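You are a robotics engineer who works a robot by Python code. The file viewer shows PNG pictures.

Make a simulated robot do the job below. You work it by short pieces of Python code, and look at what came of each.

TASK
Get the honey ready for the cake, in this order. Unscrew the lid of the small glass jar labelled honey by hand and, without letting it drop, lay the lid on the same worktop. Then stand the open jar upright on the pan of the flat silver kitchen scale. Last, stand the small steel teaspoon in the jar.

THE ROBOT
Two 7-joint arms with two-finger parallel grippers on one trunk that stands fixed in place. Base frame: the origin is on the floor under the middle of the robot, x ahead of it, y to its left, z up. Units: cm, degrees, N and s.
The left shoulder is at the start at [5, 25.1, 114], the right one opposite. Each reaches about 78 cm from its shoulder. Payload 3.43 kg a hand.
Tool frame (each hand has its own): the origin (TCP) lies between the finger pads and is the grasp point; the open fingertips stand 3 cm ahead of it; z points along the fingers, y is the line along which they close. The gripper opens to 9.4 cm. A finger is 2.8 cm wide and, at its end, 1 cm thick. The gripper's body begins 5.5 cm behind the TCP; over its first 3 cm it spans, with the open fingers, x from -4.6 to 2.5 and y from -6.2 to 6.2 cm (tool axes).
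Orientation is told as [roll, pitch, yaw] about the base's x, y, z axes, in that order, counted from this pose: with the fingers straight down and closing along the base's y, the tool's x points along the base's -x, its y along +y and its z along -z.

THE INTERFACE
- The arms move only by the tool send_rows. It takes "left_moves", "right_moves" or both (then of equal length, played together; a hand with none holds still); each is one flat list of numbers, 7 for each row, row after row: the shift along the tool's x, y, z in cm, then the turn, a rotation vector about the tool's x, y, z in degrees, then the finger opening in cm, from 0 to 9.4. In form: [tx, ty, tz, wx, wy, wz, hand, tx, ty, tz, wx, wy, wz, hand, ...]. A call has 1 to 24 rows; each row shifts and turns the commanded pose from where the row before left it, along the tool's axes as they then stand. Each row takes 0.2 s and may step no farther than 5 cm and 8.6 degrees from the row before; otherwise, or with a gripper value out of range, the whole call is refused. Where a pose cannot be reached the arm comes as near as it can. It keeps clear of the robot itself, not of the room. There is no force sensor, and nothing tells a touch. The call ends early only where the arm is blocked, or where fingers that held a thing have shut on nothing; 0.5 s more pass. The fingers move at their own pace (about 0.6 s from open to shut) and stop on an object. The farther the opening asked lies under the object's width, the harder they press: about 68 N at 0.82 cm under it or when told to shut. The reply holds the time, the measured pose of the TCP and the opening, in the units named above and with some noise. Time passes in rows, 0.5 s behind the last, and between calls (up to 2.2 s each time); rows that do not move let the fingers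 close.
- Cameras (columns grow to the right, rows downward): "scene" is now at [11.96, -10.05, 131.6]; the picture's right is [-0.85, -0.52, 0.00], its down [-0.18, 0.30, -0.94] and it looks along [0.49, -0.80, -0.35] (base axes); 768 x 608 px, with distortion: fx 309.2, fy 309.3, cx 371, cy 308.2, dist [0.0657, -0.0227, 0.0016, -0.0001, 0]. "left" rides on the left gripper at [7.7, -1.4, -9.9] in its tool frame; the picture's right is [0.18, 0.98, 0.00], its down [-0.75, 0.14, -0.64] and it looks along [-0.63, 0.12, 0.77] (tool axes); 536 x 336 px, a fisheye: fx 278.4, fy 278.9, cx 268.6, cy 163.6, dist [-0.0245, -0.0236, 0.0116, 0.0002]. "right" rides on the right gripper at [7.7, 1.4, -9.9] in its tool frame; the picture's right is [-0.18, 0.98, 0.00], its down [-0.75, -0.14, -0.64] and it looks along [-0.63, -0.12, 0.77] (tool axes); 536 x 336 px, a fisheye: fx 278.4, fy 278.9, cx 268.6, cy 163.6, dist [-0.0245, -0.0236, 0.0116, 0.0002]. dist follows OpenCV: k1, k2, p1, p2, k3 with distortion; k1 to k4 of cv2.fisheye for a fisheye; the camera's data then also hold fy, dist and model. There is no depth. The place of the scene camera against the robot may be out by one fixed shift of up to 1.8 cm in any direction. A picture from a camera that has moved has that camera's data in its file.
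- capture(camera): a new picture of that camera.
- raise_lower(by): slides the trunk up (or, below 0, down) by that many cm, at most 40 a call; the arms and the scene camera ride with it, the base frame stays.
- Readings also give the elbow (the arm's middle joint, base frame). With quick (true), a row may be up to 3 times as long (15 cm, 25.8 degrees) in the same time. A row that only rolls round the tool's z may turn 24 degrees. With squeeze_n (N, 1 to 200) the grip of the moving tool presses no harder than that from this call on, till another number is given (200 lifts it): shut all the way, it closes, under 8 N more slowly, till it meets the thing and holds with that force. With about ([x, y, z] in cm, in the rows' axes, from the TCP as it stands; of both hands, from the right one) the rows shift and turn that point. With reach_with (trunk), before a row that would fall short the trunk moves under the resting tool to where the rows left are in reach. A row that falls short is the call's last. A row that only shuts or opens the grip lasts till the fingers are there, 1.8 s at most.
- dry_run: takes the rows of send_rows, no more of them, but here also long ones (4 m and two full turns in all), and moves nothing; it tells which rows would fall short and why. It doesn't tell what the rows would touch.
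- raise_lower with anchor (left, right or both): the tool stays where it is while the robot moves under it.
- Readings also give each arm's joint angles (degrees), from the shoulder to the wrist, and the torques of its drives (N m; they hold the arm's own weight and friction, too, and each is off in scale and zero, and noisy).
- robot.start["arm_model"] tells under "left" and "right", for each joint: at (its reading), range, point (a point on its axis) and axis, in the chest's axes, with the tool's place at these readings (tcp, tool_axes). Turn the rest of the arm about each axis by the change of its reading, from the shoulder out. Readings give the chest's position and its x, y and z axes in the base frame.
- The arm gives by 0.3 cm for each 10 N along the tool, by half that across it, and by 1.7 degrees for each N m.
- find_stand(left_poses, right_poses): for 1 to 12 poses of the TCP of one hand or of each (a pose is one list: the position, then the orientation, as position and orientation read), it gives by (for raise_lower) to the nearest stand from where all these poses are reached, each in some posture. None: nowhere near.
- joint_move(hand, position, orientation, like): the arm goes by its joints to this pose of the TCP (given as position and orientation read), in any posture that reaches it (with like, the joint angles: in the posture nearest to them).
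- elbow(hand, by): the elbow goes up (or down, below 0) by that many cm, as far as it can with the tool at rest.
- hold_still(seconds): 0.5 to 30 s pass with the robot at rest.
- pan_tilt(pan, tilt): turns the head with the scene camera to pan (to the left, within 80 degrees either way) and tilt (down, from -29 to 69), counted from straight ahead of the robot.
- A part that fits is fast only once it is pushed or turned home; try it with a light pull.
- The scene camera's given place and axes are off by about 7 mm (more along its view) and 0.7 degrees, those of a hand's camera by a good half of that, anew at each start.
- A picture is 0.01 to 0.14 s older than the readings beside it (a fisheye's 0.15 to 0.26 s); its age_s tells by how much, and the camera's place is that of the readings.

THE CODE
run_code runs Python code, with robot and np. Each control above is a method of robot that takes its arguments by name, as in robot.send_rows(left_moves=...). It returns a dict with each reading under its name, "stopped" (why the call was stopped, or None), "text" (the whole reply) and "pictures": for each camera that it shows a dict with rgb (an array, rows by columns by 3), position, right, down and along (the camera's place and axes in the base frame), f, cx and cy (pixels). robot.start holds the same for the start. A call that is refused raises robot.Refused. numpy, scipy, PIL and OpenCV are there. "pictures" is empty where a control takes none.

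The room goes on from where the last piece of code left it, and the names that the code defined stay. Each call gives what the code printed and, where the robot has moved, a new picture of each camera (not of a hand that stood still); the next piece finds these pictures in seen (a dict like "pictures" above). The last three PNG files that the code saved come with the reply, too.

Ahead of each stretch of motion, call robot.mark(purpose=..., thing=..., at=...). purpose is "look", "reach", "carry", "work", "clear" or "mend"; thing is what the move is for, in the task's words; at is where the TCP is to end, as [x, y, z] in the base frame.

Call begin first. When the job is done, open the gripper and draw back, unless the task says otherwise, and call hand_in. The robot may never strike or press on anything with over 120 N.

Request:
begin()

```text
The code runs in /workdir/runs/start0.
time_s: 0.0
left_position: [27.37, -5.56, 126.0]
left_orientation: [0.0, 0.0, 0.0]
left_grip_width: 9.37
left_joint angles: [127.9, -5.2, -68.5, 74.7, -55.1, 113.0, -85.4]
left_joint torques: [8.69, 4.69, 5.02, -2.64, -0.01, -0.03, -0.14]
left_elbow: [27.76, 20.47, 132.65]
right_position: [35.21, -38.06, 123.16]
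right_orientation: [0.0, 0.0, 0.0]
right_grip_width: 9.41
right_joint angles: [-8.2, 128.8, 33.3, 93.0, -48.6, 105.7, -156.5]
right_joint torques: [5.89, 7.14, 4.44, -3.06, 0.03, 0.07, 0.02]
right_elbow: [9.31, -47.71, 133.03]
trunk travel left (down, up): [-35.5, 7.6]
chest position: [-0.07, -0.03, 114.07]
chest axes: [[1.0, 0.0, 0.0], [0.0, 1.0, 0.0], [0.0, 0.0, 1.0]]
head pan, tilt: [-58.6, 20.3]
at 0 s; pictures: scene, right, left
```

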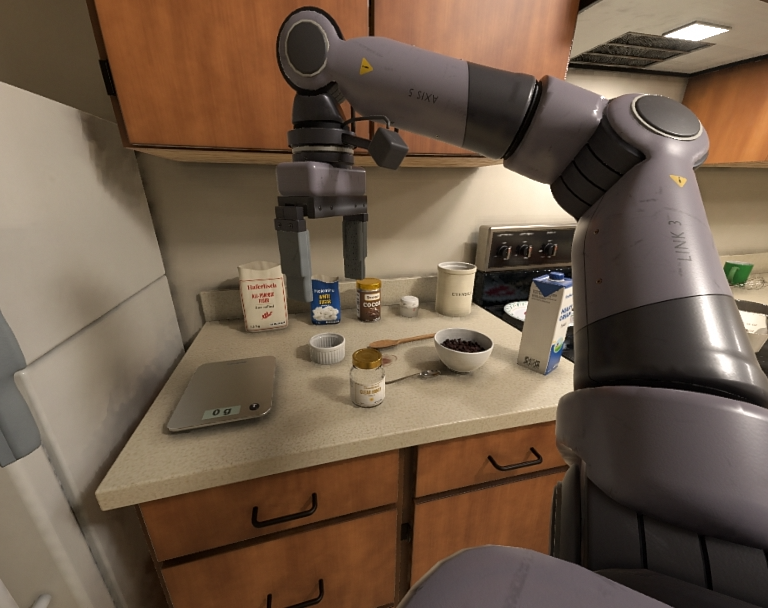

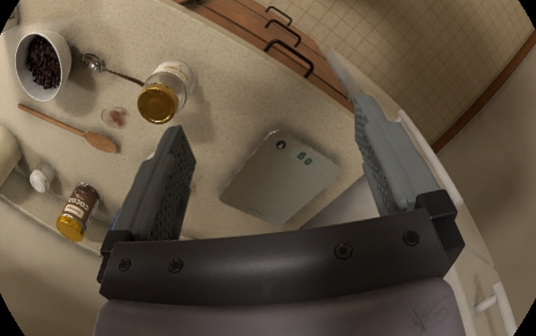

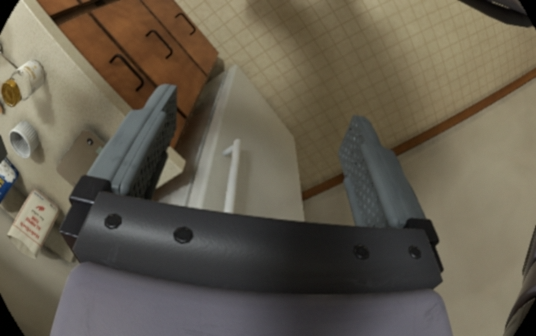

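```python
import cv2, json
from PIL import Image
S=robot.start
print(S.keys())
for k,p in S['pictures'].items():
    print(k,{a:(b if a!='rgb' else b.shape) for a,b in p.items()})
print(S['arm_model'])
def save(rgb,name,box=None,s=1):
    im=Image.fromarray(np.asarray(rgb).astype(np.uint8))
    if box: im=im.crop(box)
    if s!=1: im=im.resize((int(im.width*s),int(im.height*s)),Image.BICUBIC)
    im.save(name)
save(S['pictures']['scene']['rgb'],'a.png',(290,260,530,430),5)
save(S['pictures']['right']['rgb'],'b.png',(0,0,360,260),3.5)
print([m for m in dir(robot) if not m.startswith('_')])
```

```text
dict_keys(['stopped', 'text', 'time_s', 'left_position', 'left_orientation', 'left_grip_width', 'left_joint angles', 'left_joint torques', 'left_elbow', 'right_position', 'right_orientation', 'right_grip_width', 'right_joint angles', 'right_joint torques', 'right_elbow', 'trunk travel left (down, up)', 'chest position', 'chest axes', 'head pan, tilt', 'pictures', 'arm_model'])
scene {'position': array([ 11.96, -10.05, 131.6 ]), 'right': array([-0.8537, -0.5207,  0.    ]), 'down': array([-0.1807,  0.2963, -0.9378]), 'along': array([ 0.4884, -0.8006, -0.3471]), 'f': 309.2, 'cx': 371.0, 'cy': 308.2, 'fy': 309.3, 'dist': array([ 0.0657, -0.0227,  0.0016, -0.0001,  0.    ]), 'model': 'radial', 'age_s': 0.02, 'rgb': (608, 768, 3)}
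right {'position': array([ 27.5 , -36.5 , 133.12]), 'right': array([0.1828, 0.9831, 0.001 ]), 'down': array([ 0.7536, -0.1408,  0.6421]), 'along': array([ 0.6315, -0.1167, -0.7665]), 'f': 278.4, 'cx': 268.6, 'cy': 163.6, 'fy': 278.9, 'dist': array([-0.0245, -0.0236,  0.0116,  0.0002]), 'model': 'fisheye', 'age_s': 0.21, 'rgb': (336, 536, 3)}
left {'position': array([ 19.59,  -7.07, 135.93]), 'right': array([-0.1849,  0.9827, -0.0016]), 'down': array([0.754 , 0.143 , 0.6412]), 'along': array([ 0.6303,  0.1173, -0.7674]), 'f': 278.4, 'cx': 268.6, 'cy': 163.6, 'fy': 278.9, 'dist': array([-0.0245, -0.0236,  0.0116,  0.0002]), 'model': 'fisheye', 'age_s': 0.231, 'rgb': (336, 536, 3)}
{'left': {'at': [127.86, -5.15, -68.53, 74.7, -55.08, 112.95, -85.43], 'range': [[-66.0, 170.0], [-23.0, 147.0], [-147.0, 147.0], [2.0, 144.0], [-164.0, 164.0], [-115.0, 115.0], [-172.0, 172.0]], 'point': [[5.0, 18.67, 0.0], [5.0, 25.11, 0.0], [12.02, 24.31, 5.46], [27.82, 20.59, 18.67], [28.82, 12.44, 23.32], [27.39, -5.53, 30.97], [27.39, -5.53, 25.47]], 'axis': [[0.0, -1.0, 0.0], [-0.6137, 0.0, 0.7895], [-0.7863, 0.0898, -0.6113], [0.5452, -0.3645, -0.7549], [0.0729, 0.9177, -0.3905], [0.9969, -0.0792, 0.0], [0.0001, 0.0005, 1.0]], 'slides': [False, False, False, False, False, False, False], 'tcp': [27.39, -5.54, 11.97], 'tool_axes': [[-1.0, -0.0005, 0.0001], [-0.0005, 1.0, -0.0005], [-0.0001, -0.0005, -1.0]]}, 'right': {'at': [-8.22, 128.83, 33.3, 92.96, -48.64, 105.74, -156.48], 'range': [[-66.0, 170.0], [-23.0, 147.0], [-147.0, 147.0], [2.0, 144.0], [-164.0, 164.0], [-115.0, 115.0], [-172.0, 172.0]], 'point': [[5.0, -18.67, 0.0], [5.0, -25.11, 0.0], [5.8, -32.07, 5.54], [9.44, -47.61, 19.07], [17.85, -45.59, 22.85], [35.13, -38.07, 28.16], [35.13, -38.07, 22.66]], 'axis': [[0.0, -1.0, 0.0],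 [-0.9897, 0.0, 0.143], [0.0896, -0.779, 0.6205], [-0.4503, 0.524, 0.7229], [0.8825, 0.384, 0.2714], [-0.3992, 0.9168, 0.0009], [-0.0002, 0.0008, -1.0]], 'slides': [False, False, False, False, False, False, False], 'tcp': [35.13, -38.05, 9.16], 'tool_axes': [[-1.0, -0.0001, 0.0002], [-0.0001, 1.0, 0.0008], [-0.0002, 0.0008, -1.0]]}}
['Refused', 'start']
at 0 s; pictures: a.png, b.png
```

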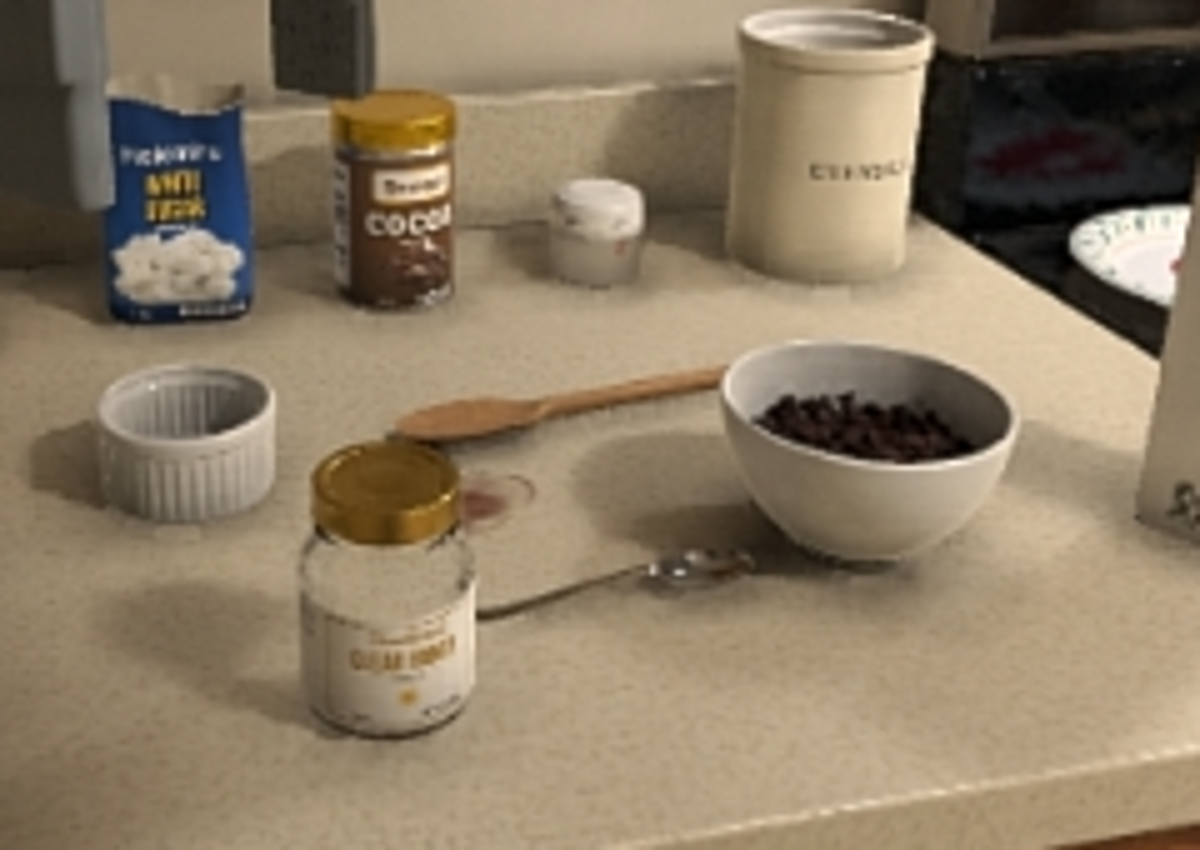

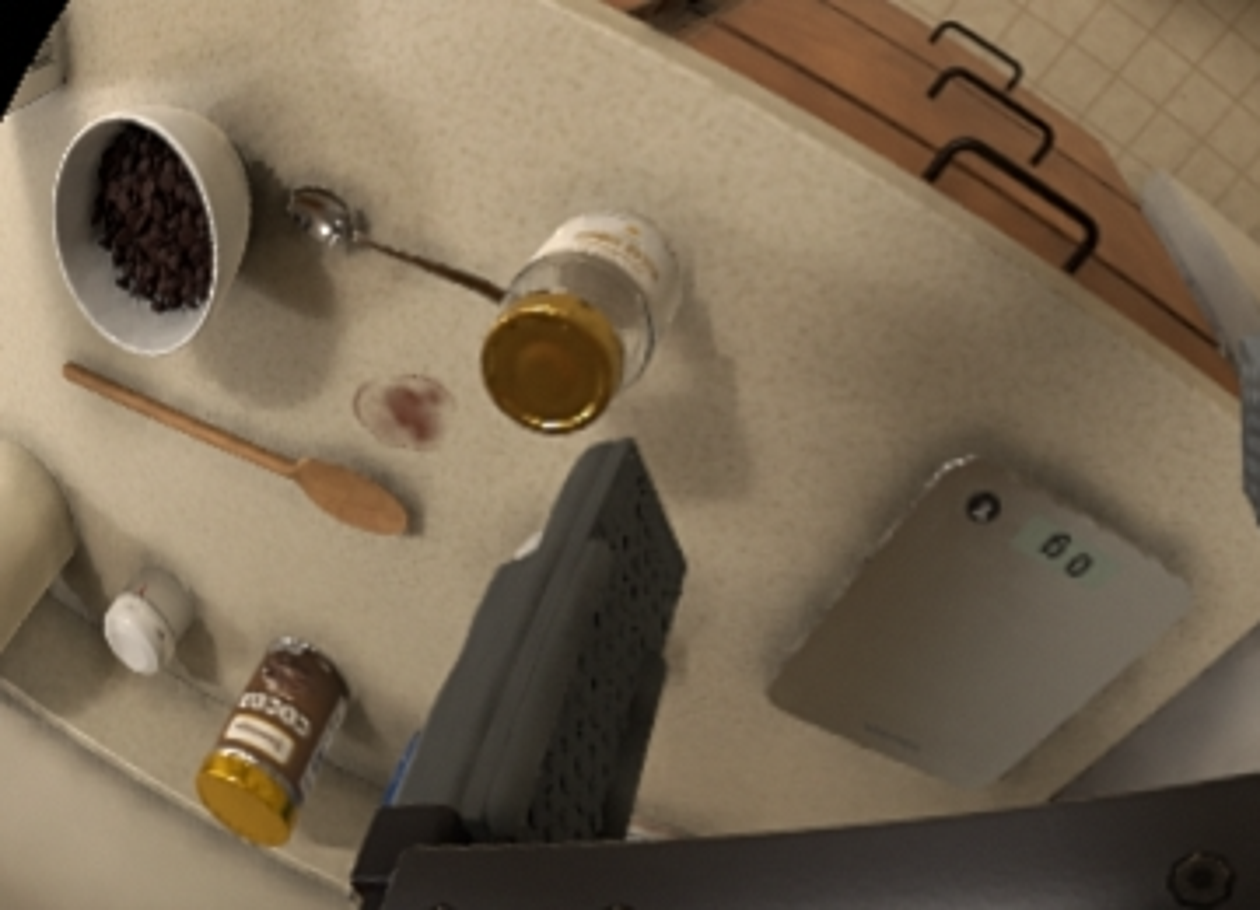

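```python
from scipy.spatial.transform import Rotation as Rot
from scipy.optimize import least_squares
np.set_printoptions(precision=2,suppress=True,linewidth=150)
def Kof(p): return np.array([[p['f'],0,p['cx']],[0,p['fy'],p['cy']],[0,0,1.]])
def Rof(p): return np.stack([p['right'],p['down'],p['along']],1)
def ray(p,uv):
    a=np.array(uv,float).reshape(-1,1,2)
    if p['model']=='fisheye': n=cv2.fisheye.undistortPoints(a,Kof(p),np.array(p['dist'],float))
    else: n=cv2.undistortPoints(a,Kof(p),np.array(p['dist'],float))
    n=n.reshape(-1,2); d=np.c_[n,np.ones(len(n))]@Rof(p).T
    d/=np.linalg.norm(d,axis=1)[:,None]
    return d[0] if np.ndim(uv)==1 else d
def proj(p,X):
    X=np.array(X,float); Y=(X.reshape(-1,3)-p['position'])@Rof(p)
    if p['model']=='fisheye':
        r=np.hypot(Y[:,0],Y[:,1]); th=np.arctan2(r,Y[:,2]); k=p['dist']
        td=th*(1+k[0]*th**2+k[1]*th**4+k[2]*th**6+k[3]*th**8)
        uv=np.c_[p['f']*td*Y[:,0]/r+p['cx'],p['fy']*td*Y[:,1]/r+p['cy']]
    else:
        uv=cv2.projectPoints(Y.reshape(-1,1,3),np.zeros(3),np.zeros(3),Kof(p),np.array(p['dist'],float))[0].reshape(-1,2)
    return uv[0] if X.ndim==1 else uv
def tri(obs):
    A=np.zeros((3,3));b=np.zeros(3)
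    for p,uv in obs:
        d=ray(p,uv);M=np.eye(3)-np.outer(d,d);A+=M;b+=M@p['position']
    X=np.linalg.solve(A,b)
    return X,[round(float(np.linalg.norm(np.cross(X-p['position'],ray(p,uv)))),2) for p,uv in obs]
def onz(p,uv,z):
    d=ray(p,uv); 
    if d.ndim==1: return p['position']+d*(z-p['position'][2])/d[2]
    return p['position']+d*((z-p['position'][2])/d[:,2])[:,None]
sc,rc,lc=[S['pictures'][k] for k in('scene','right','left')]
A=lambda x,y:(290+x/5-.5,260+y/5-.5)
B=lambda x,y:(x/3.5-.5,y/3.5-.5)
print('lid',tri([(sc,A(386,472)),(rc,B(547,366))]))
print('wood tip',tri([(sc,A(395,425)),(rc,B(408,522))]))
print('stain',tri([(sc,A(484,503)),(rc,B(408,405))]))
print('spoon neck',tri([(sc,A(645,568)),(rc,B(362,240))]))
print('cocoa',tri([(sc,A(396,103)),(rc,B(240,803))]))
print('salt',tri([(sc,A(598,190)),(rc,B(132,637))]))
print('button',tri([(sc,(254,406)),(rc,B(983,507)),(lc,(90,142))]))
print('disp',tri([(sc,(221.5,412)),(rc,B(1066,555))]))
save(sc['rgb'],'a.png',(80,330,320,520),5)
save(lc['rgb'],'b.png',(0,20,260,280),4)
```

```text
lid (array([ 39.47, -53.23, 103.59]), [0.2, 0.2])
wood tip (array([ 49.31, -69.77,  95.73]), [0.15, 0.15])
stain (array([ 43.07, -67.22,  94.36]), [0.43, 0.43])
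spoon neck (array([ 33.99, -65.35,  94.73]), [0.37, 0.37])
cocoa (array([ 56.88, -82.31, 108.62]), [0.07, 0.07])
salt (array([ 48.57, -91.57, 102.16]), [0.3, 0.3])
button (array([ 55.07, -39.58,  94.71]), [0.16, 0.19, 0.33])
disp (array([ 59.19, -35.91,  94.51]), [0.02, 0.02])
at 0 s; pictures: a.png, b.png
```

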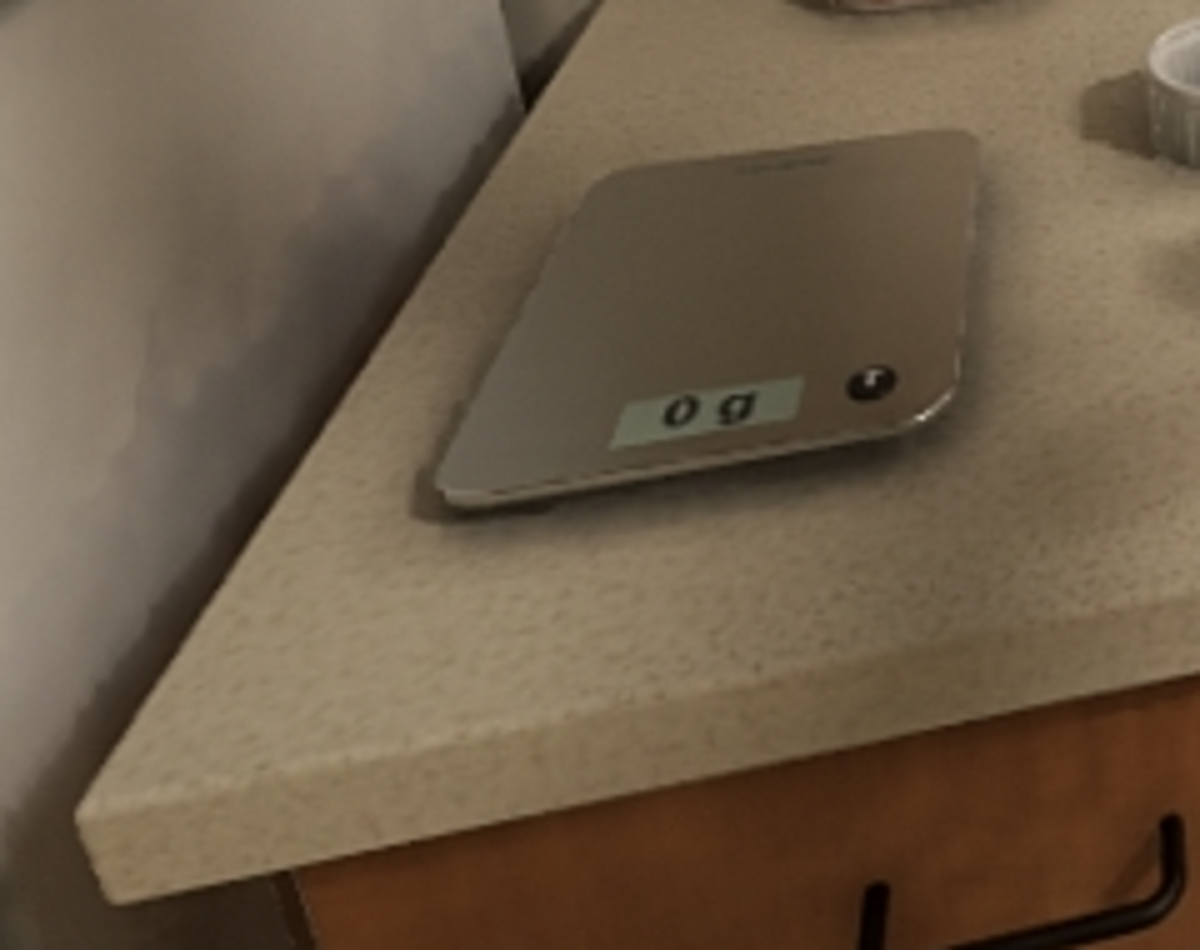

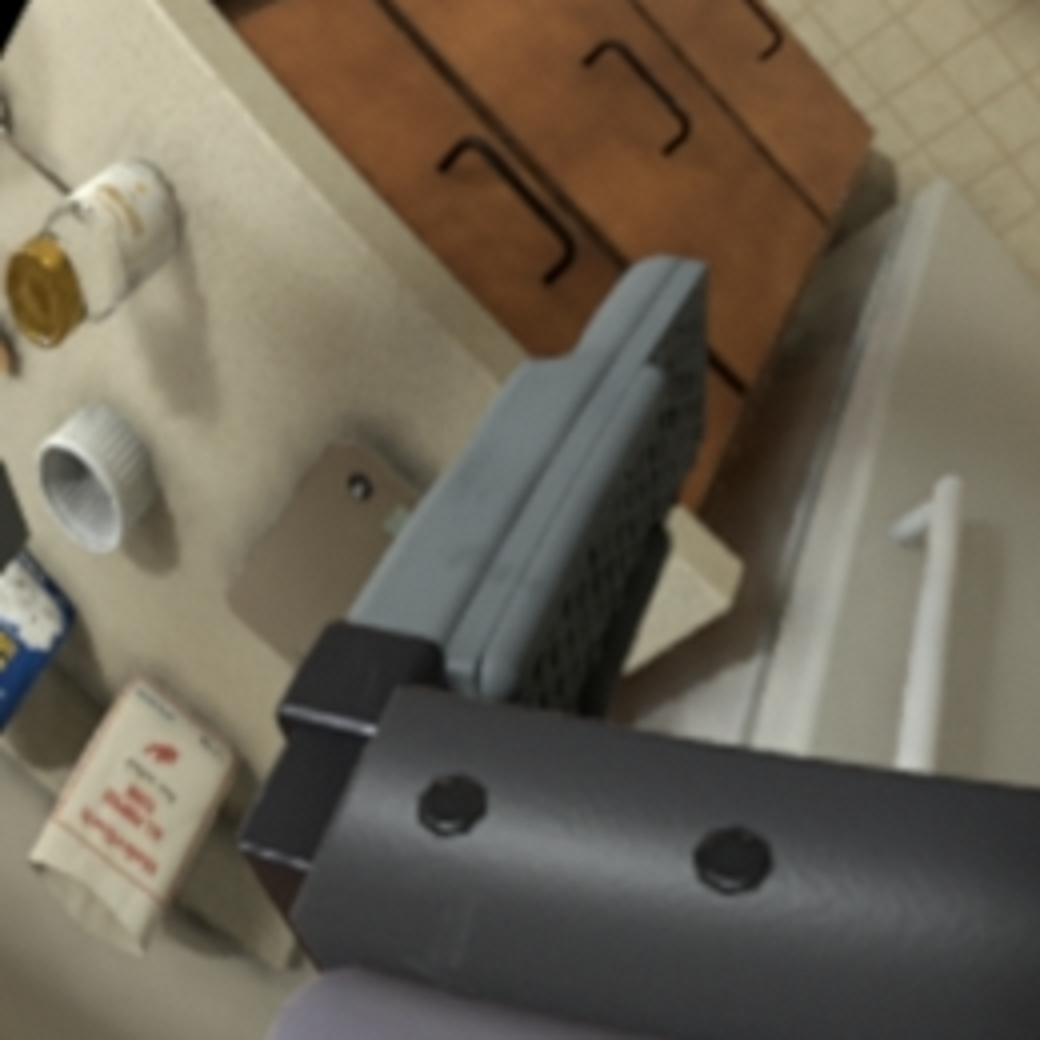

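```python
C=lambda x,y:(x/4-.5,20+y/4-.5)
A2=lambda x,y:(80+x/5-.5,330+y/5-.5)
print('lid3',tri([(sc,A(386,472)),(rc,B(547,366)),(lc,C(33,297))]),tri([(rc,B(547,366)),(lc,C(33,297))]))
print('button',tri([(rc,B(983,507)),(lc,C(359,487))]),tri([(sc,A2(872,384)),(lc,C(359,487))]),tri([(sc,A2(872,384)),(rc,B(983,507))]))
print('corner',tri([(sc,A2(78,815)),(lc,C(731,603))]))
print('ramekin',tri([(sc,A(187,402)),(lc,C(78,495))]))
def ortho(p,z,x0,x1,y0,y1,s=12,grid=5):
    xs=np.arange(x0,x1,1/s);ys=np.arange(y1,y0,-1/s)
    X,Y=np.meshgrid(xs,ys);P=np.c_[X.ravel(),Y.ravel(),np.full(X.size,z)]
    uv=proj(p,P).reshape(*X.shape,2).astype(np.float32)
    im=cv2.remap(np.asarray(p['rgb']).astype(np.uint8),uv[...,0],uv[...,1],cv2.INTER_CUBIC).copy()
    if grid:
        ov=im.copy()
        for x in np.arange(np.ceil(x0/grid)*grid,x1,grid):
            c=int((x-x0)*s);cv2.line(ov,(c,0),(c,im.shape[0]),(0,255,255),1);cv2.putText(im,f'{x:g}',(c+2,12),0,.4,(255,0,0),1);cv2.putText(ov,f'{x:g}',(c+2,12),0,.4,(255,0,0),1)
        for y in np.arange(np.ceil(y0/grid)*grid,y1,grid):
            c=int((y1-y)*s);cv2.line(ov,(0,c),(im.shape[1],c),(0,255,255),1);cv2.putText(im,f'{y:g}',(2,c-2),0,.4,(255,0,0),1);cv2.putText(ov,f'{y:g}',(2,c-2),0,.4,(255,0,0),1)
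        im=cv2.addWeighted(im,.7,ov,.3,0)
    return im
save(ortho(sc,93.3,0,90,-105,-15),'a.png');save(ortho(rc,93.3,0,90,-105,-15),'b.png');save(ortho(lc,93.3,0,90,-105,-15),'c.png')
```

```text
lid3 (array([ 39.31, -53.25, 103.39]), [0.21, 0.4, 0.48]) (array([ 39.51, -53.55, 102.9 ]), [0.41, 0.41])
button (array([ 54.94, -39.63,  94.67]), [0.33, 0.33]) (array([ 52.72, -37.91,  96.82]), [0.06, 0.06]) (array([ 55.19, -39.61,  94.81]), [0.05, 0.05])
corner (array([ 58.2 , -17.78,  95.03]), [0.09, 0.09])
ramekin (array([ 53.6 , -58.91, 100.3 ]), [0.19, 0.19])
at 0 s; pictures: a.png, b.png, c.png
```

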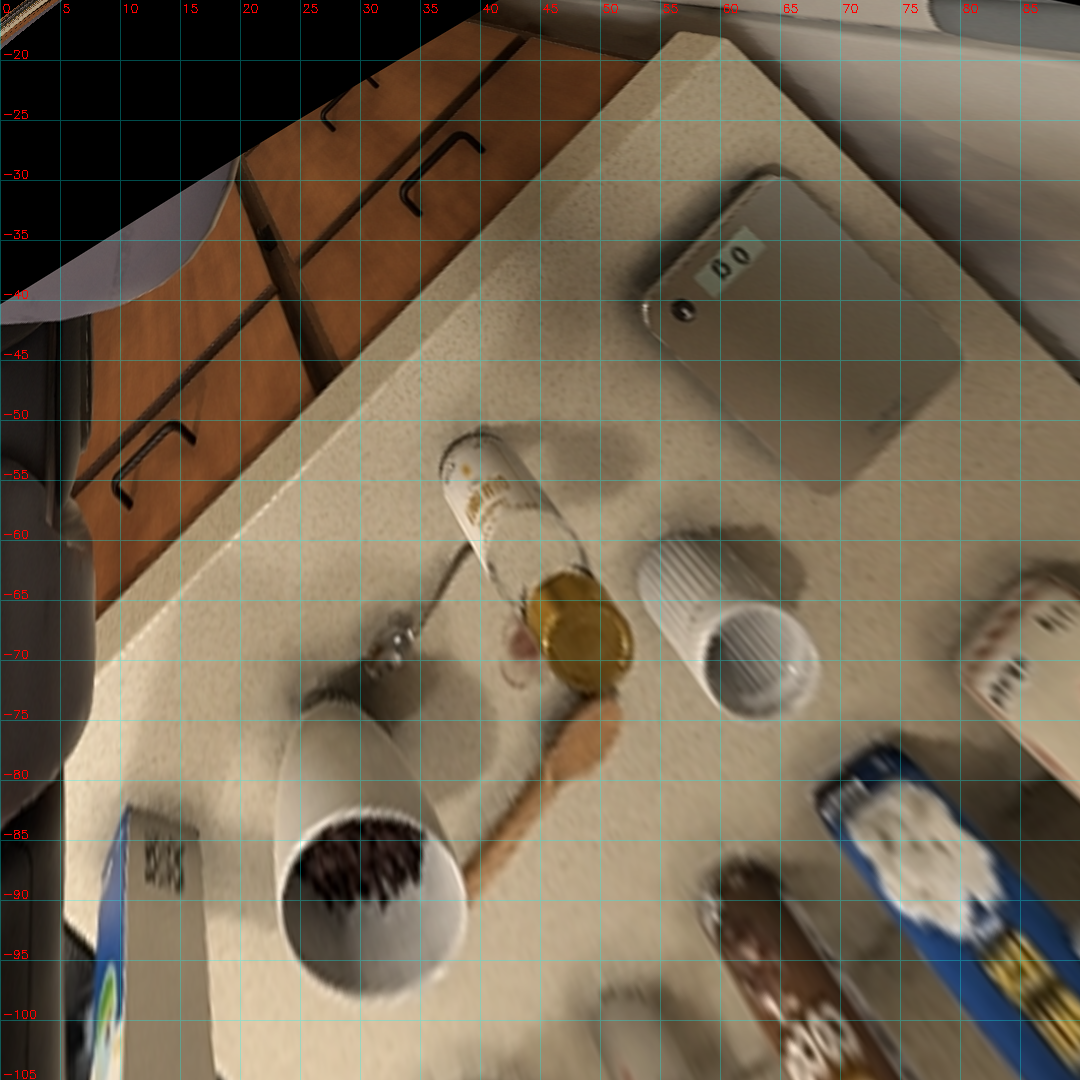

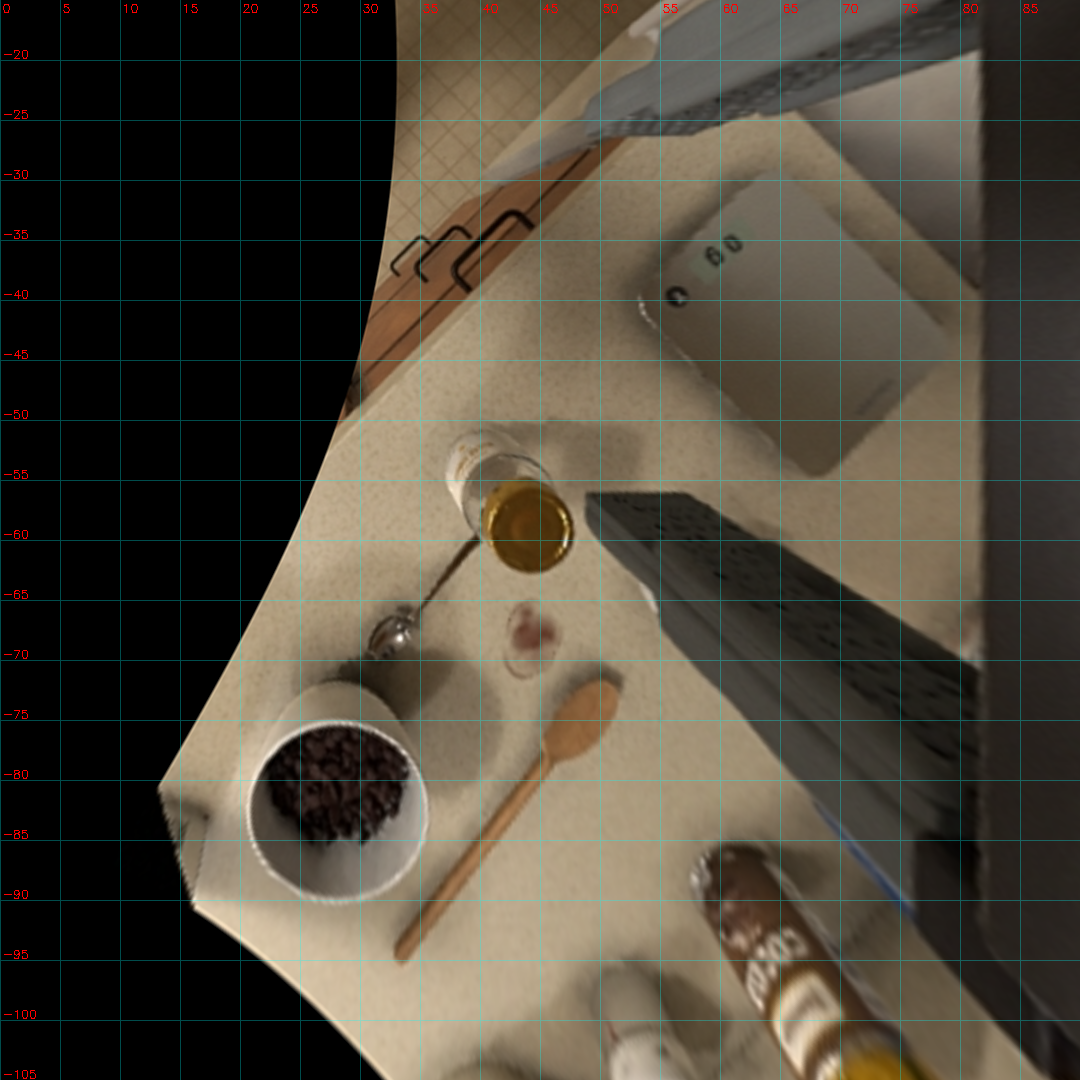

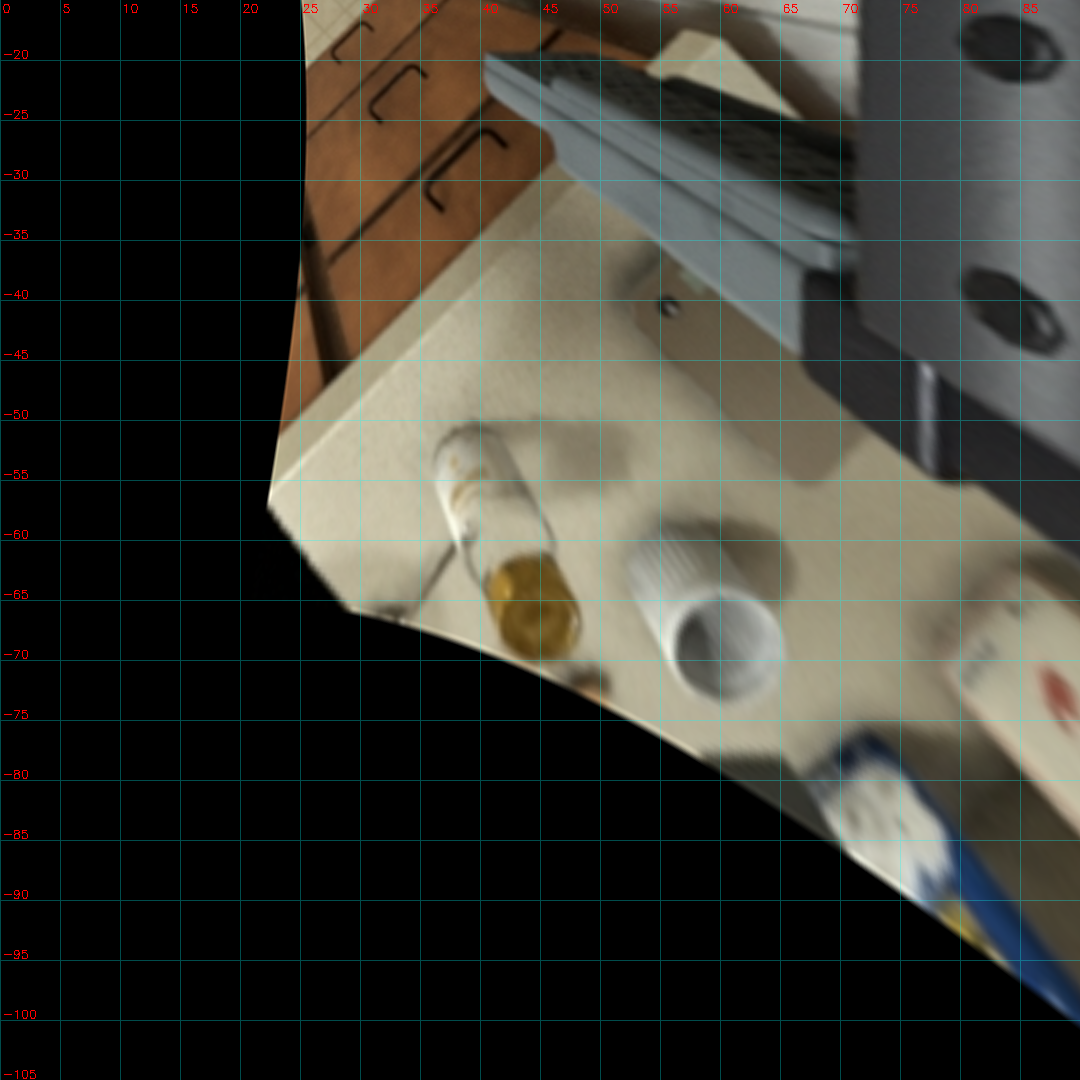

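```python
def avgcap(cam,n=4):
    ps=[robot.capture(camera=cam)['pictures'][cam] for _ in range(n)]
    p=dict(ps[0]); p['rgb']=np.mean([np.asarray(q['rgb'],float) for q in ps],0)
    for k in('position','right','down','along'): p[k]=np.mean([q[k] for q in ps],0)
    return p
sc1=avgcap('scene',3); rc1=avgcap('right',3)
print(sc1['position'],rc1['position'],rc1['along'])
save(sc1['rgb'],'a.png',(250,90,420,320),5)
save(sc1['rgb'],'b.png',(335,338,455,418),11)
save(rc1['rgb'],'c.png',(70,40,210,135),10)
r=robot.capture(camera='left');print(r['text'])
```

```text
[ 11.96 -10.05 131.6 ] [ 27.5  -36.5  133.12] [ 0.63 -0.12 -0.77]
taken
at 0 s; pictures: a.png, b.png, c.png
```

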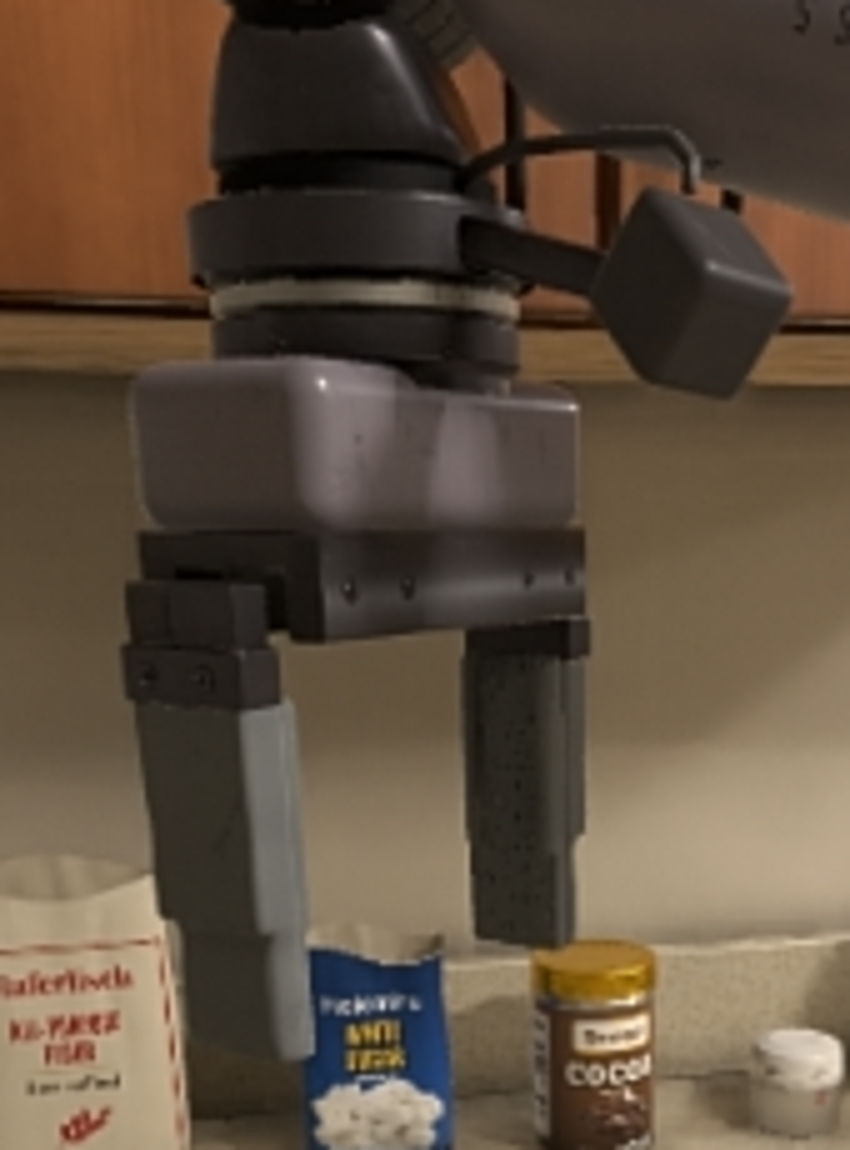

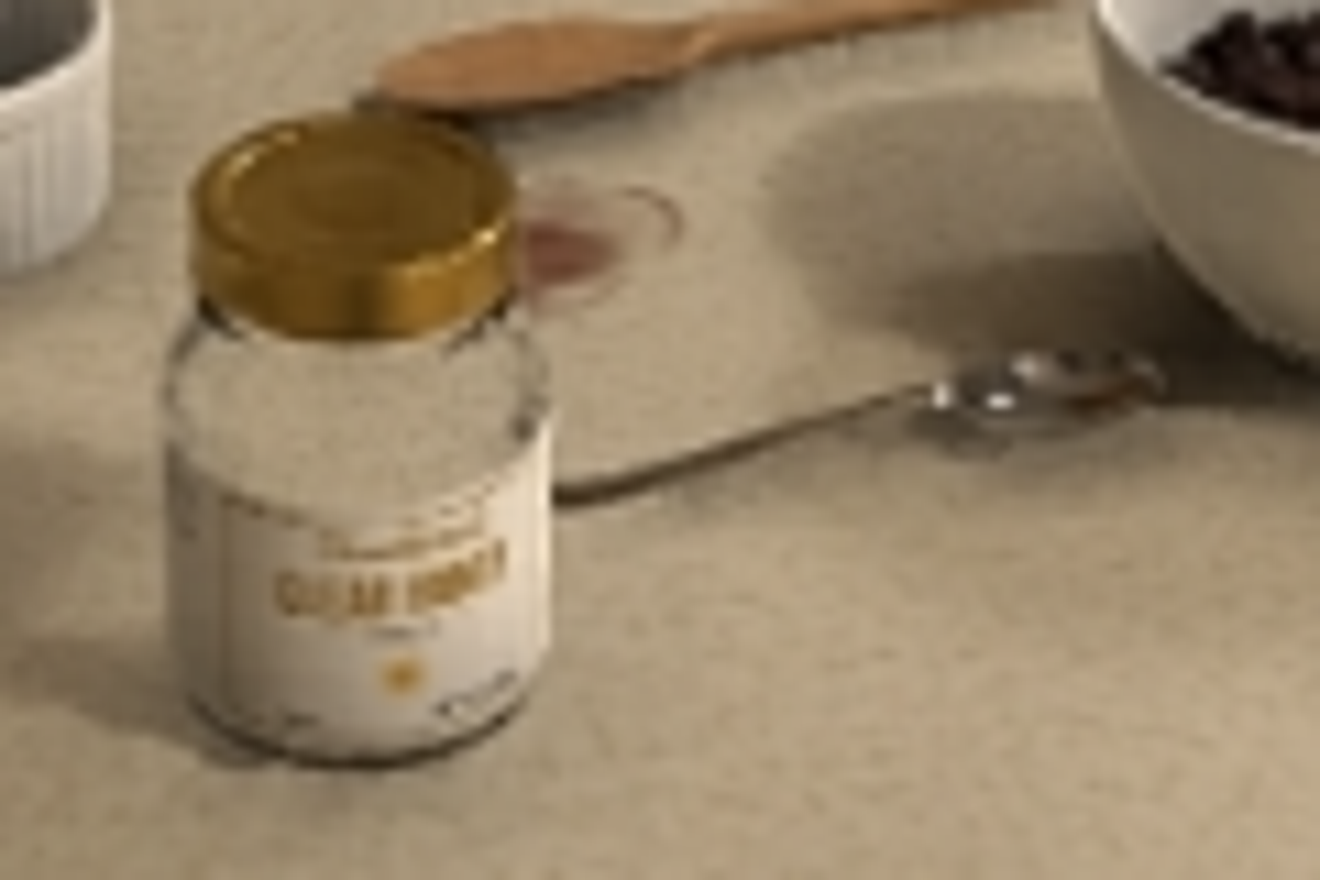

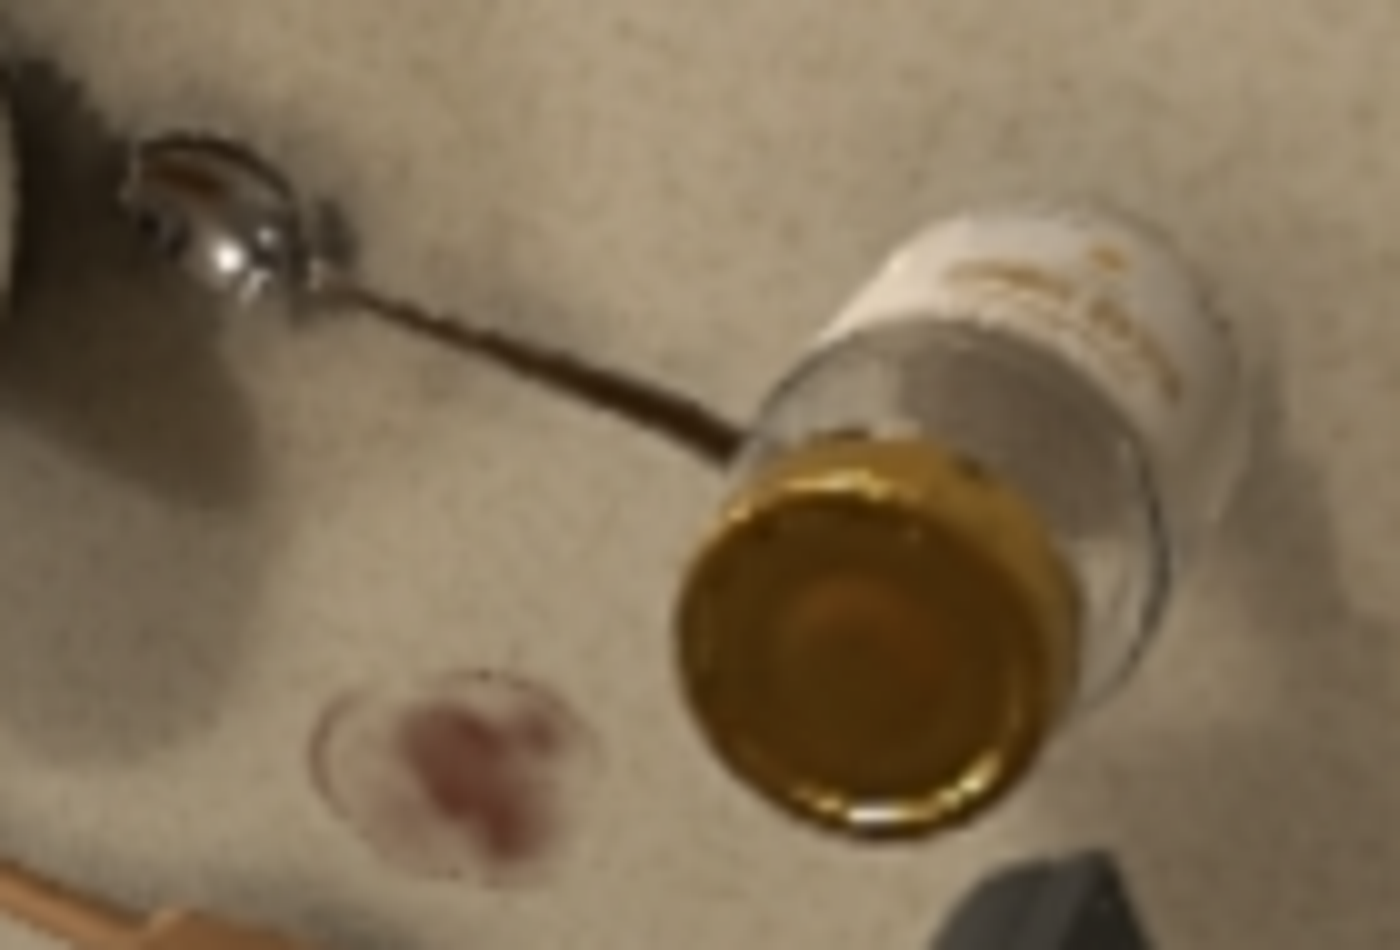

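```python
def circ(c,r,n=72,R=None):
    t=np.linspace(0,2*np.pi,n+1);P=np.c_[r*np.cos(t),r*np.sin(t),0*t]
    if R is not None:P=P@R.T
    return np.array(c,float)+P
def overlay(p,curves,name,box=None,s=4):
    if box is None: box=(0,0,p['rgb'].shape[1],p['rgb'].shape[0])
    im=Image.fromarray(np.asarray(p['rgb']).astype(np.uint8)).crop(box)
    im=np.array(im.resize((int(im.width*s),int(im.height*s)),Image.BICUBIC))
    cols=[(0,255,0),(255,0,0),(0,160,255),(255,0,255),(255,255,0),(0,255,255)]
    for i,cv in enumerate(curves):
        uv=(proj(p,np.array(cv,float).reshape(-1,3))-box[:2]+.5)*s-.5
        if len(uv)==1: cv2.circle(im,tuple(int(round(v)) for v in uv[0]),3,cols[i%6],-1)
        else: cv2.polylines(im,[np.round(uv*16).astype(np.int32)],False,cols[i%6],1,cv2.LINE_AA,4)
    Image.fromarray(im).save(name)
def jarmodel(x,y,zt,zb,rl=2.7,rb=3.1,hl=1.5):
    return [circ((x,y,zt),rl),circ((x,y,zt-hl),rl),circ((x,y,zt-3),rb),circ((x,y,zb+.4),rb),circ((x,y,zb),rb-.4)]
jm=jarmodel(39.47,-53.23,103.6,93.8)
overlay(sc1,jm,'a.png',(335,338,405,418),11);overlay(rc1,jm,'b.png',(120,45,210,135),10)
R0=np.diag([-1.,1,-1])
def Rori(o): return Rot.from_euler('xyz',o,degrees=True).as_matrix()@R0
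def oriR(R): return Rot.from_matrix(R@R0.T).as_euler('xyz',degrees=True)
AM=S['arm_model']
def fk(h,q,cz=114.07):
    m=AM[h];R=np.eye(3);t=np.zeros(3);pts=[]
    for i in range(7):
        a=np.array(m['axis'][i]);a=a/np.linalg.norm(a);p=np.array(m['point'][i])
        pts.append(R@p+t)
        Ri=Rot.from_rotvec(a*np.radians(q[i]-m['at'][i])).as_matrix()
        t=R@(p-Ri@p)+t;R=R@Ri
    off=np.array([0,0,cz])
    T=Rot.from_matrix(R@np.array(m['tool_axes']).T).as_matrix()
    return R@np.array(m['tcp'])+t+off,T,np.array(pts)+off
def ik(h,P,R,q0,cz=114.07,w=.002):
    lo,hi=np.array(AM[h]['range']).T
    def f(q):
        p,T,_=fk(h,q,cz)
        return np.r_[p-P,20*Rot.from_matrix(T@R.T).as_rotvec(),w*(q-q0)]
    s=least_squares(f,np.clip(q0,lo+1,hi-1),bounds=(lo+.5,hi-.5))
    return s.x,np.linalg.norm(s.fun[:6])
# fridge
print('fridge front-side edge at floor',onz(lc,(235,65),0), onz(lc,(235,65),5))
print('fridge seam',tri([(sc,(14,375)),(lc,(188,207))]))
for z in (100,110,120): print(z,onz(sc,(14,375),z),onz(sc,(165,272),z))
for z in (130,133,136): print(z,onz(sc,(122,148),z),onz(sc,(500,158),z))
```

```text
fridge front-side edge at floor [ 69.98 -15.31   0.  ] [ 68.12 -15.     5.  ]
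fridge seam (array([ 37.2 , -11.76, 121.65]), [1.31, 1.31])
100 [ 93.64 -19.8  100.  ] [152.54 -75.54 100.  ]
110 [ 67.79 -16.72 110.  ] [108.05 -54.82 110.  ]
120 [ 41.94 -13.63 120.  ] [ 63.57 -34.09 120.  ]
130 [ -4.31  -2.91 130.  ] [  8.34   8.49 130.  ]
133 [ 26.19 -16.3  133.  ] [ 15.13 -26.27 133.  ]
136 [ 56.7  -29.69 136.  ] [ 21.92 -61.04 136.  ]
at 0 s; pictures: a.png, b.png
```

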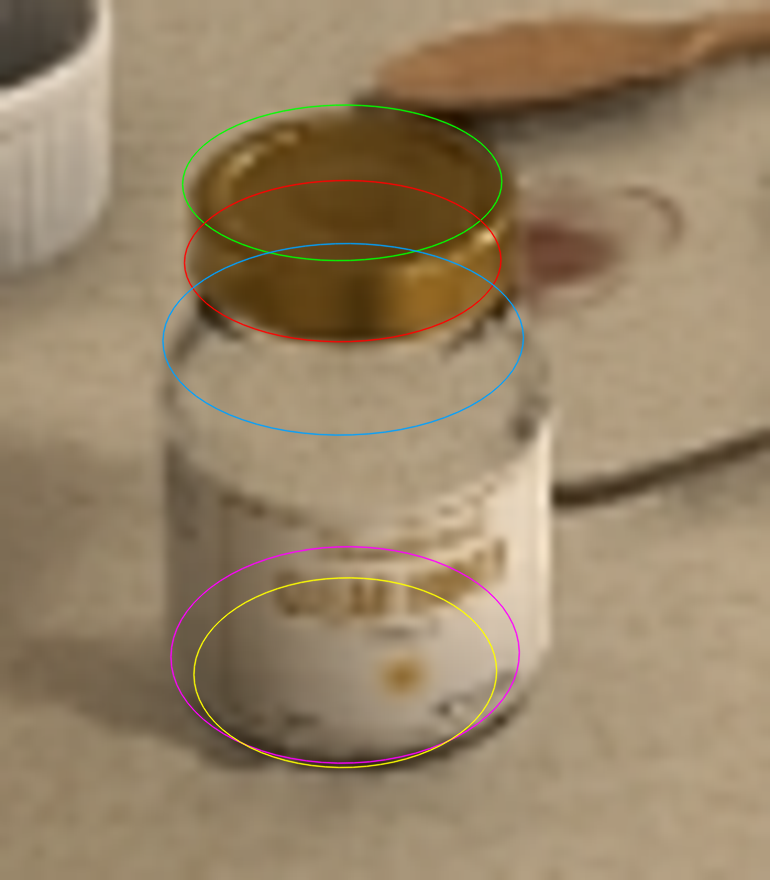

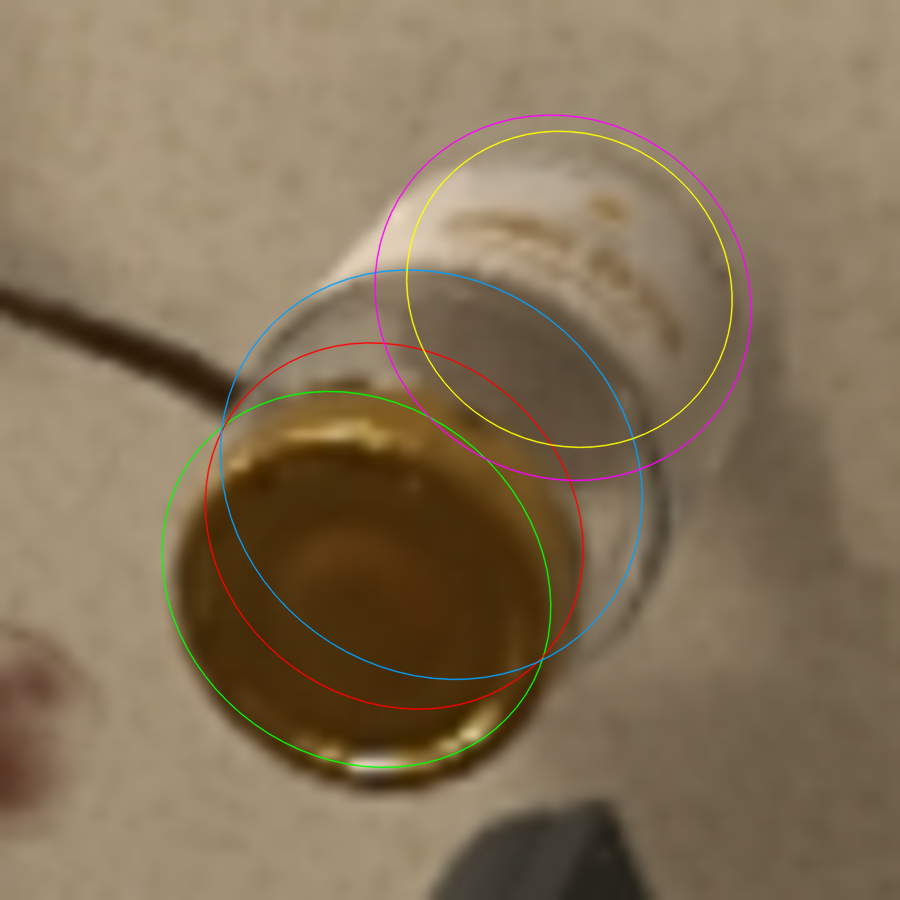

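```python
from scipy.spatial.transform import Slerp
def Rz(d): return Rot.from_euler('z',d,degrees=True).as_matrix()
def Rdown(yaw): return Rz(yaw)@R0
def Raim(az,dip,roll=0):
    "fingers toward azimuth az, dip degrees under level, camera on top"
    a,d=np.radians([az,dip]);z=np.array([np.cos(a)*np.cos(d),np.sin(a)*np.cos(d),-np.sin(d)])
    x=np.array([np.cos(a)*np.sin(d),np.sin(a)*np.sin(d),np.cos(d)])
    return np.stack([x,np.cross(z,x),z],1)@Rz(roll)
cmd={'left':[np.array([27.37,-5.55,126.0]),R0.copy(),9.4],'right':[np.array([35.17,-38.06,123.18]),R0.copy(),9.4]}
last=S
def torows(h,poses,start=None):
    P,R,_=start or cmd[h];rows=[]
    for p,r,g in poses:
        rows+= list(R.T@(np.array(p)-P))+list(Rot.from_matrix(R.T@r).as_rotvec(degrees=True))+[float(np.clip(g,0,9.4))]
        P,R=np.array(p,float),r
    return [float(v) for v in rows]
def ease(n,a=.25):
    t=(np.arange(n)+.5)/n; v=np.minimum(1,np.minimum(t,1-t)/a+.15); return np.cumsum(v)/v.sum()
def bez(pts,t):
    pts=[np.array(p,float) for p in pts]
    while len(pts)>1: pts=[a*(1-t)+b*t for a,b in zip(pts,pts[1:])]
    return pts[0]
def slerp(Ra,Rb,t): return Ra@Rot.from_rotvec(Rot.from_matrix(Ra.T@Rb).as_rotvec()*t).as_matrix()
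def maxstep(rows):
    a=np.array(rows).reshape(-1,7);return len(a),np.linalg.norm(a[:,:3],axis=1).max().round(2),np.linalg.norm(a[:,3:6],axis=1).max().round(2)
def report(r):
    print('t',r['time_s'],'stopped',r['stopped'],'chest',r['chest position'])
    for h in('left','right'):
        e=Rot.from_matrix(Rori(r[h+'_orientation'])@cmd[h][1].T).as_rotvec(degrees=True)
        print(h,r[h+'_position'],r[h+'_orientation'],'grip',r[h+'_grip_width'],'err',np.array(r[h+'_position'])-cmd[h][0],e,'\n   q',r[h+'_joint angles'],'tau',r[h+'_joint torques'],'elbow',r[h+'_elbow'])
log=[]
def go(left=None,right=None,dry=False,quiet=False,**kw):
    global last
    a={}
    if left:a['left_moves']=torows('left',left)
    if right:a['right_moves']=torows('right',right)
    if dry:
        print({k:maxstep(v) for k,v in a.items()});r=robot.dry_run(**a);print(r['text']);return r
    r=robot.send_rows(**a,**kw);last=r;log.append(r)
    for h,ps in(('left',left),('right',right)):
        if ps: cmd[h]=[np.array(ps[-1][0],float),ps[-1][1],ps[-1][2]]
    if r['stopped']: print('STOPPED',r['text'])
    if not quiet: report(r)
    return r
def simq(h,poses,q=None):
    q=np.array(last[h+'_joint angles']) if q is None else q
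    out=[]
    for p,r,g in poses:
        q,e=ik(h,np.array(p),r,q,last['chest position'][2]);out.append(np.r_[q,e,fk(h,q,last['chest position'][2])[2][3]])
    return np.array(out)
P0=cmd['right'][0];P1=np.array([39.5,-53.6,110.])
reach=[(bez([P0,[39,-52,120],P1],t),Rdown(-150*t),9.4) for t in ease(22,.15)]
go(right=reach,dry=True)
Q=simq('right',reach);print(Q[::3])
H=np.array([42,-29,113.])
carry=[(bez([[39.5,-53.6,105],[39.5,-53.6,114],H],t),Rdown(-150-150*t),9.4) for t in ease(22,.15)]
print(simq('right',carry,Q[-1,:7])[::3])
RL=Raim(-80,0);PL=np.array([42,-29,105])-RL[:,2]*1
lp=[(bez([cmd['left'][0],PL-RL[:,2]*22+[0,0,3],PL-RL[:,2]*9],t),slerp(R0,RL,t),9.4) for t in ease(22,.15)]+[(PL,RL,9.4)]
print(simq('left',lp)[::2])
go(left=lp,dry=True)
```

```text
{'right_moves': (22, np.float64(1.38), np.float64(7.64))}
every row is in reach
[[  -8.15  128.74   32.56   92.56  -49.    105.55 -155.03    0.      9.42  -47.66  133.09]
 [  -7.45  128.2    26.96   89.1   -51.04  104.31 -142.45    0.      9.24  -47.94  132.79]
 [  -7.45  128.1    20.84   85.35  -52.4   101.85 -126.46    0.      9.3   -48.1   132.58]
 [  -8.16  128.33   15.25   82.34  -52.69   98.54 -109.33    0.      9.58  -48.13  132.47]
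 [  -9.31  128.72   10.04   80.35  -52.08   94.52  -91.06    0.      9.99  -48.12  132.38]
 [ -10.72  129.25    5.05   79.54  -50.75   89.8   -71.71    0.     10.48  -48.05  132.33]
 [ -12.33  130.02    0.15   80.02  -48.81   84.3   -51.43    0.     11.03  -47.9   132.34]
 [ -13.44  130.66   -2.77   80.91  -47.37   80.55  -38.81    0.     11.43  -47.75  132.39]]
[[-15.83 128.31  -4.8   85.01 -49.49  73.63 -34.89   0.    11.91 -48.57 131.15]
 [-14.91 132.72  -6.98  84.23 -44.45  74.1  -17.83   0.    12.06 -47.14 132.89]
 [-14.3  138.87  -9.46  84.99 -37.83  73.55   3.56   0.    12.39 -44.94 135.09]
 [-14.12 146.19 -11.57  87.38 -30.31  71.94  25.71   0.    12.87 -42.01 137.35]
 [-12.88 146.5   -5.1   90.88 -32.55  73.61  56.36   0.    12.45 -41.69 137.72]
 [-13.48 146.5    3.94  94.65 -34.84  74.89  89.26   0.    12.74 -41.43 137.81]
 [-17.25 146.5   16.27  97.59 -37.37  76.06 124.41   0.    14.28 -41.07 137.49]
 [-21.93 146.5   26.15  98.38 -39.8   77.22 147.08   0.    16.11 -40.81 136.87]]
[[ 126.61   -4.36  -68.77   75.75  -55.08  111.51  -84.27    0.     28.28   21.    132.27]
 [ 120.71   -0.39  -69.91   80.17  -55.34  104.32  -79.28    0.     30.23   23.03  129.85]
 [ 113.24    4.49  -71.15   85.01  -56.43   94.66  -73.84    0.     32.14   25.56  126.43]
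 [ 106.04    8.81  -72.12   88.93  -58.     84.74  -69.21    0.     33.37   27.79  122.87]
 [  99.07   12.4   -72.91   92.11  -59.89   74.46  -65.01    0.     34.02   29.64  119.3 ]
 [  92.32   15.07  -73.65   94.67  -62.08   63.7   -60.87    0.     34.19   31.    115.82]
 [  85.92   16.68  -74.54   96.66  -64.72   52.32  -56.43    0.     34.03   31.81  112.54]
 [  80.15   17.07  -75.94   98.02  -68.11   40.14  -51.11    0.     33.67   31.99  109.59]
 [  75.75   16.17  -78.67   98.63  -72.92   26.66  -43.63    0.     33.33   31.52  107.28]
 [  77.17   14.03  -87.48   98.22  -81.17    8.03  -28.08    0.     33.64   30.39  107.64]
 [  86.63    9.35 -102.61   97.04  -61.99  -13.77  -33.3     0.     34.61   28.02  111.89]
 [  80.31   -8.22  -96.46   75.02  -67.35   -8.47  -30.39    0.     33.72   18.89  108.94]]
{'left_moves': (23, np.float64(9.0), np.float64(6.42))}
every row is in reach
at 0 s; pictures: scene
```

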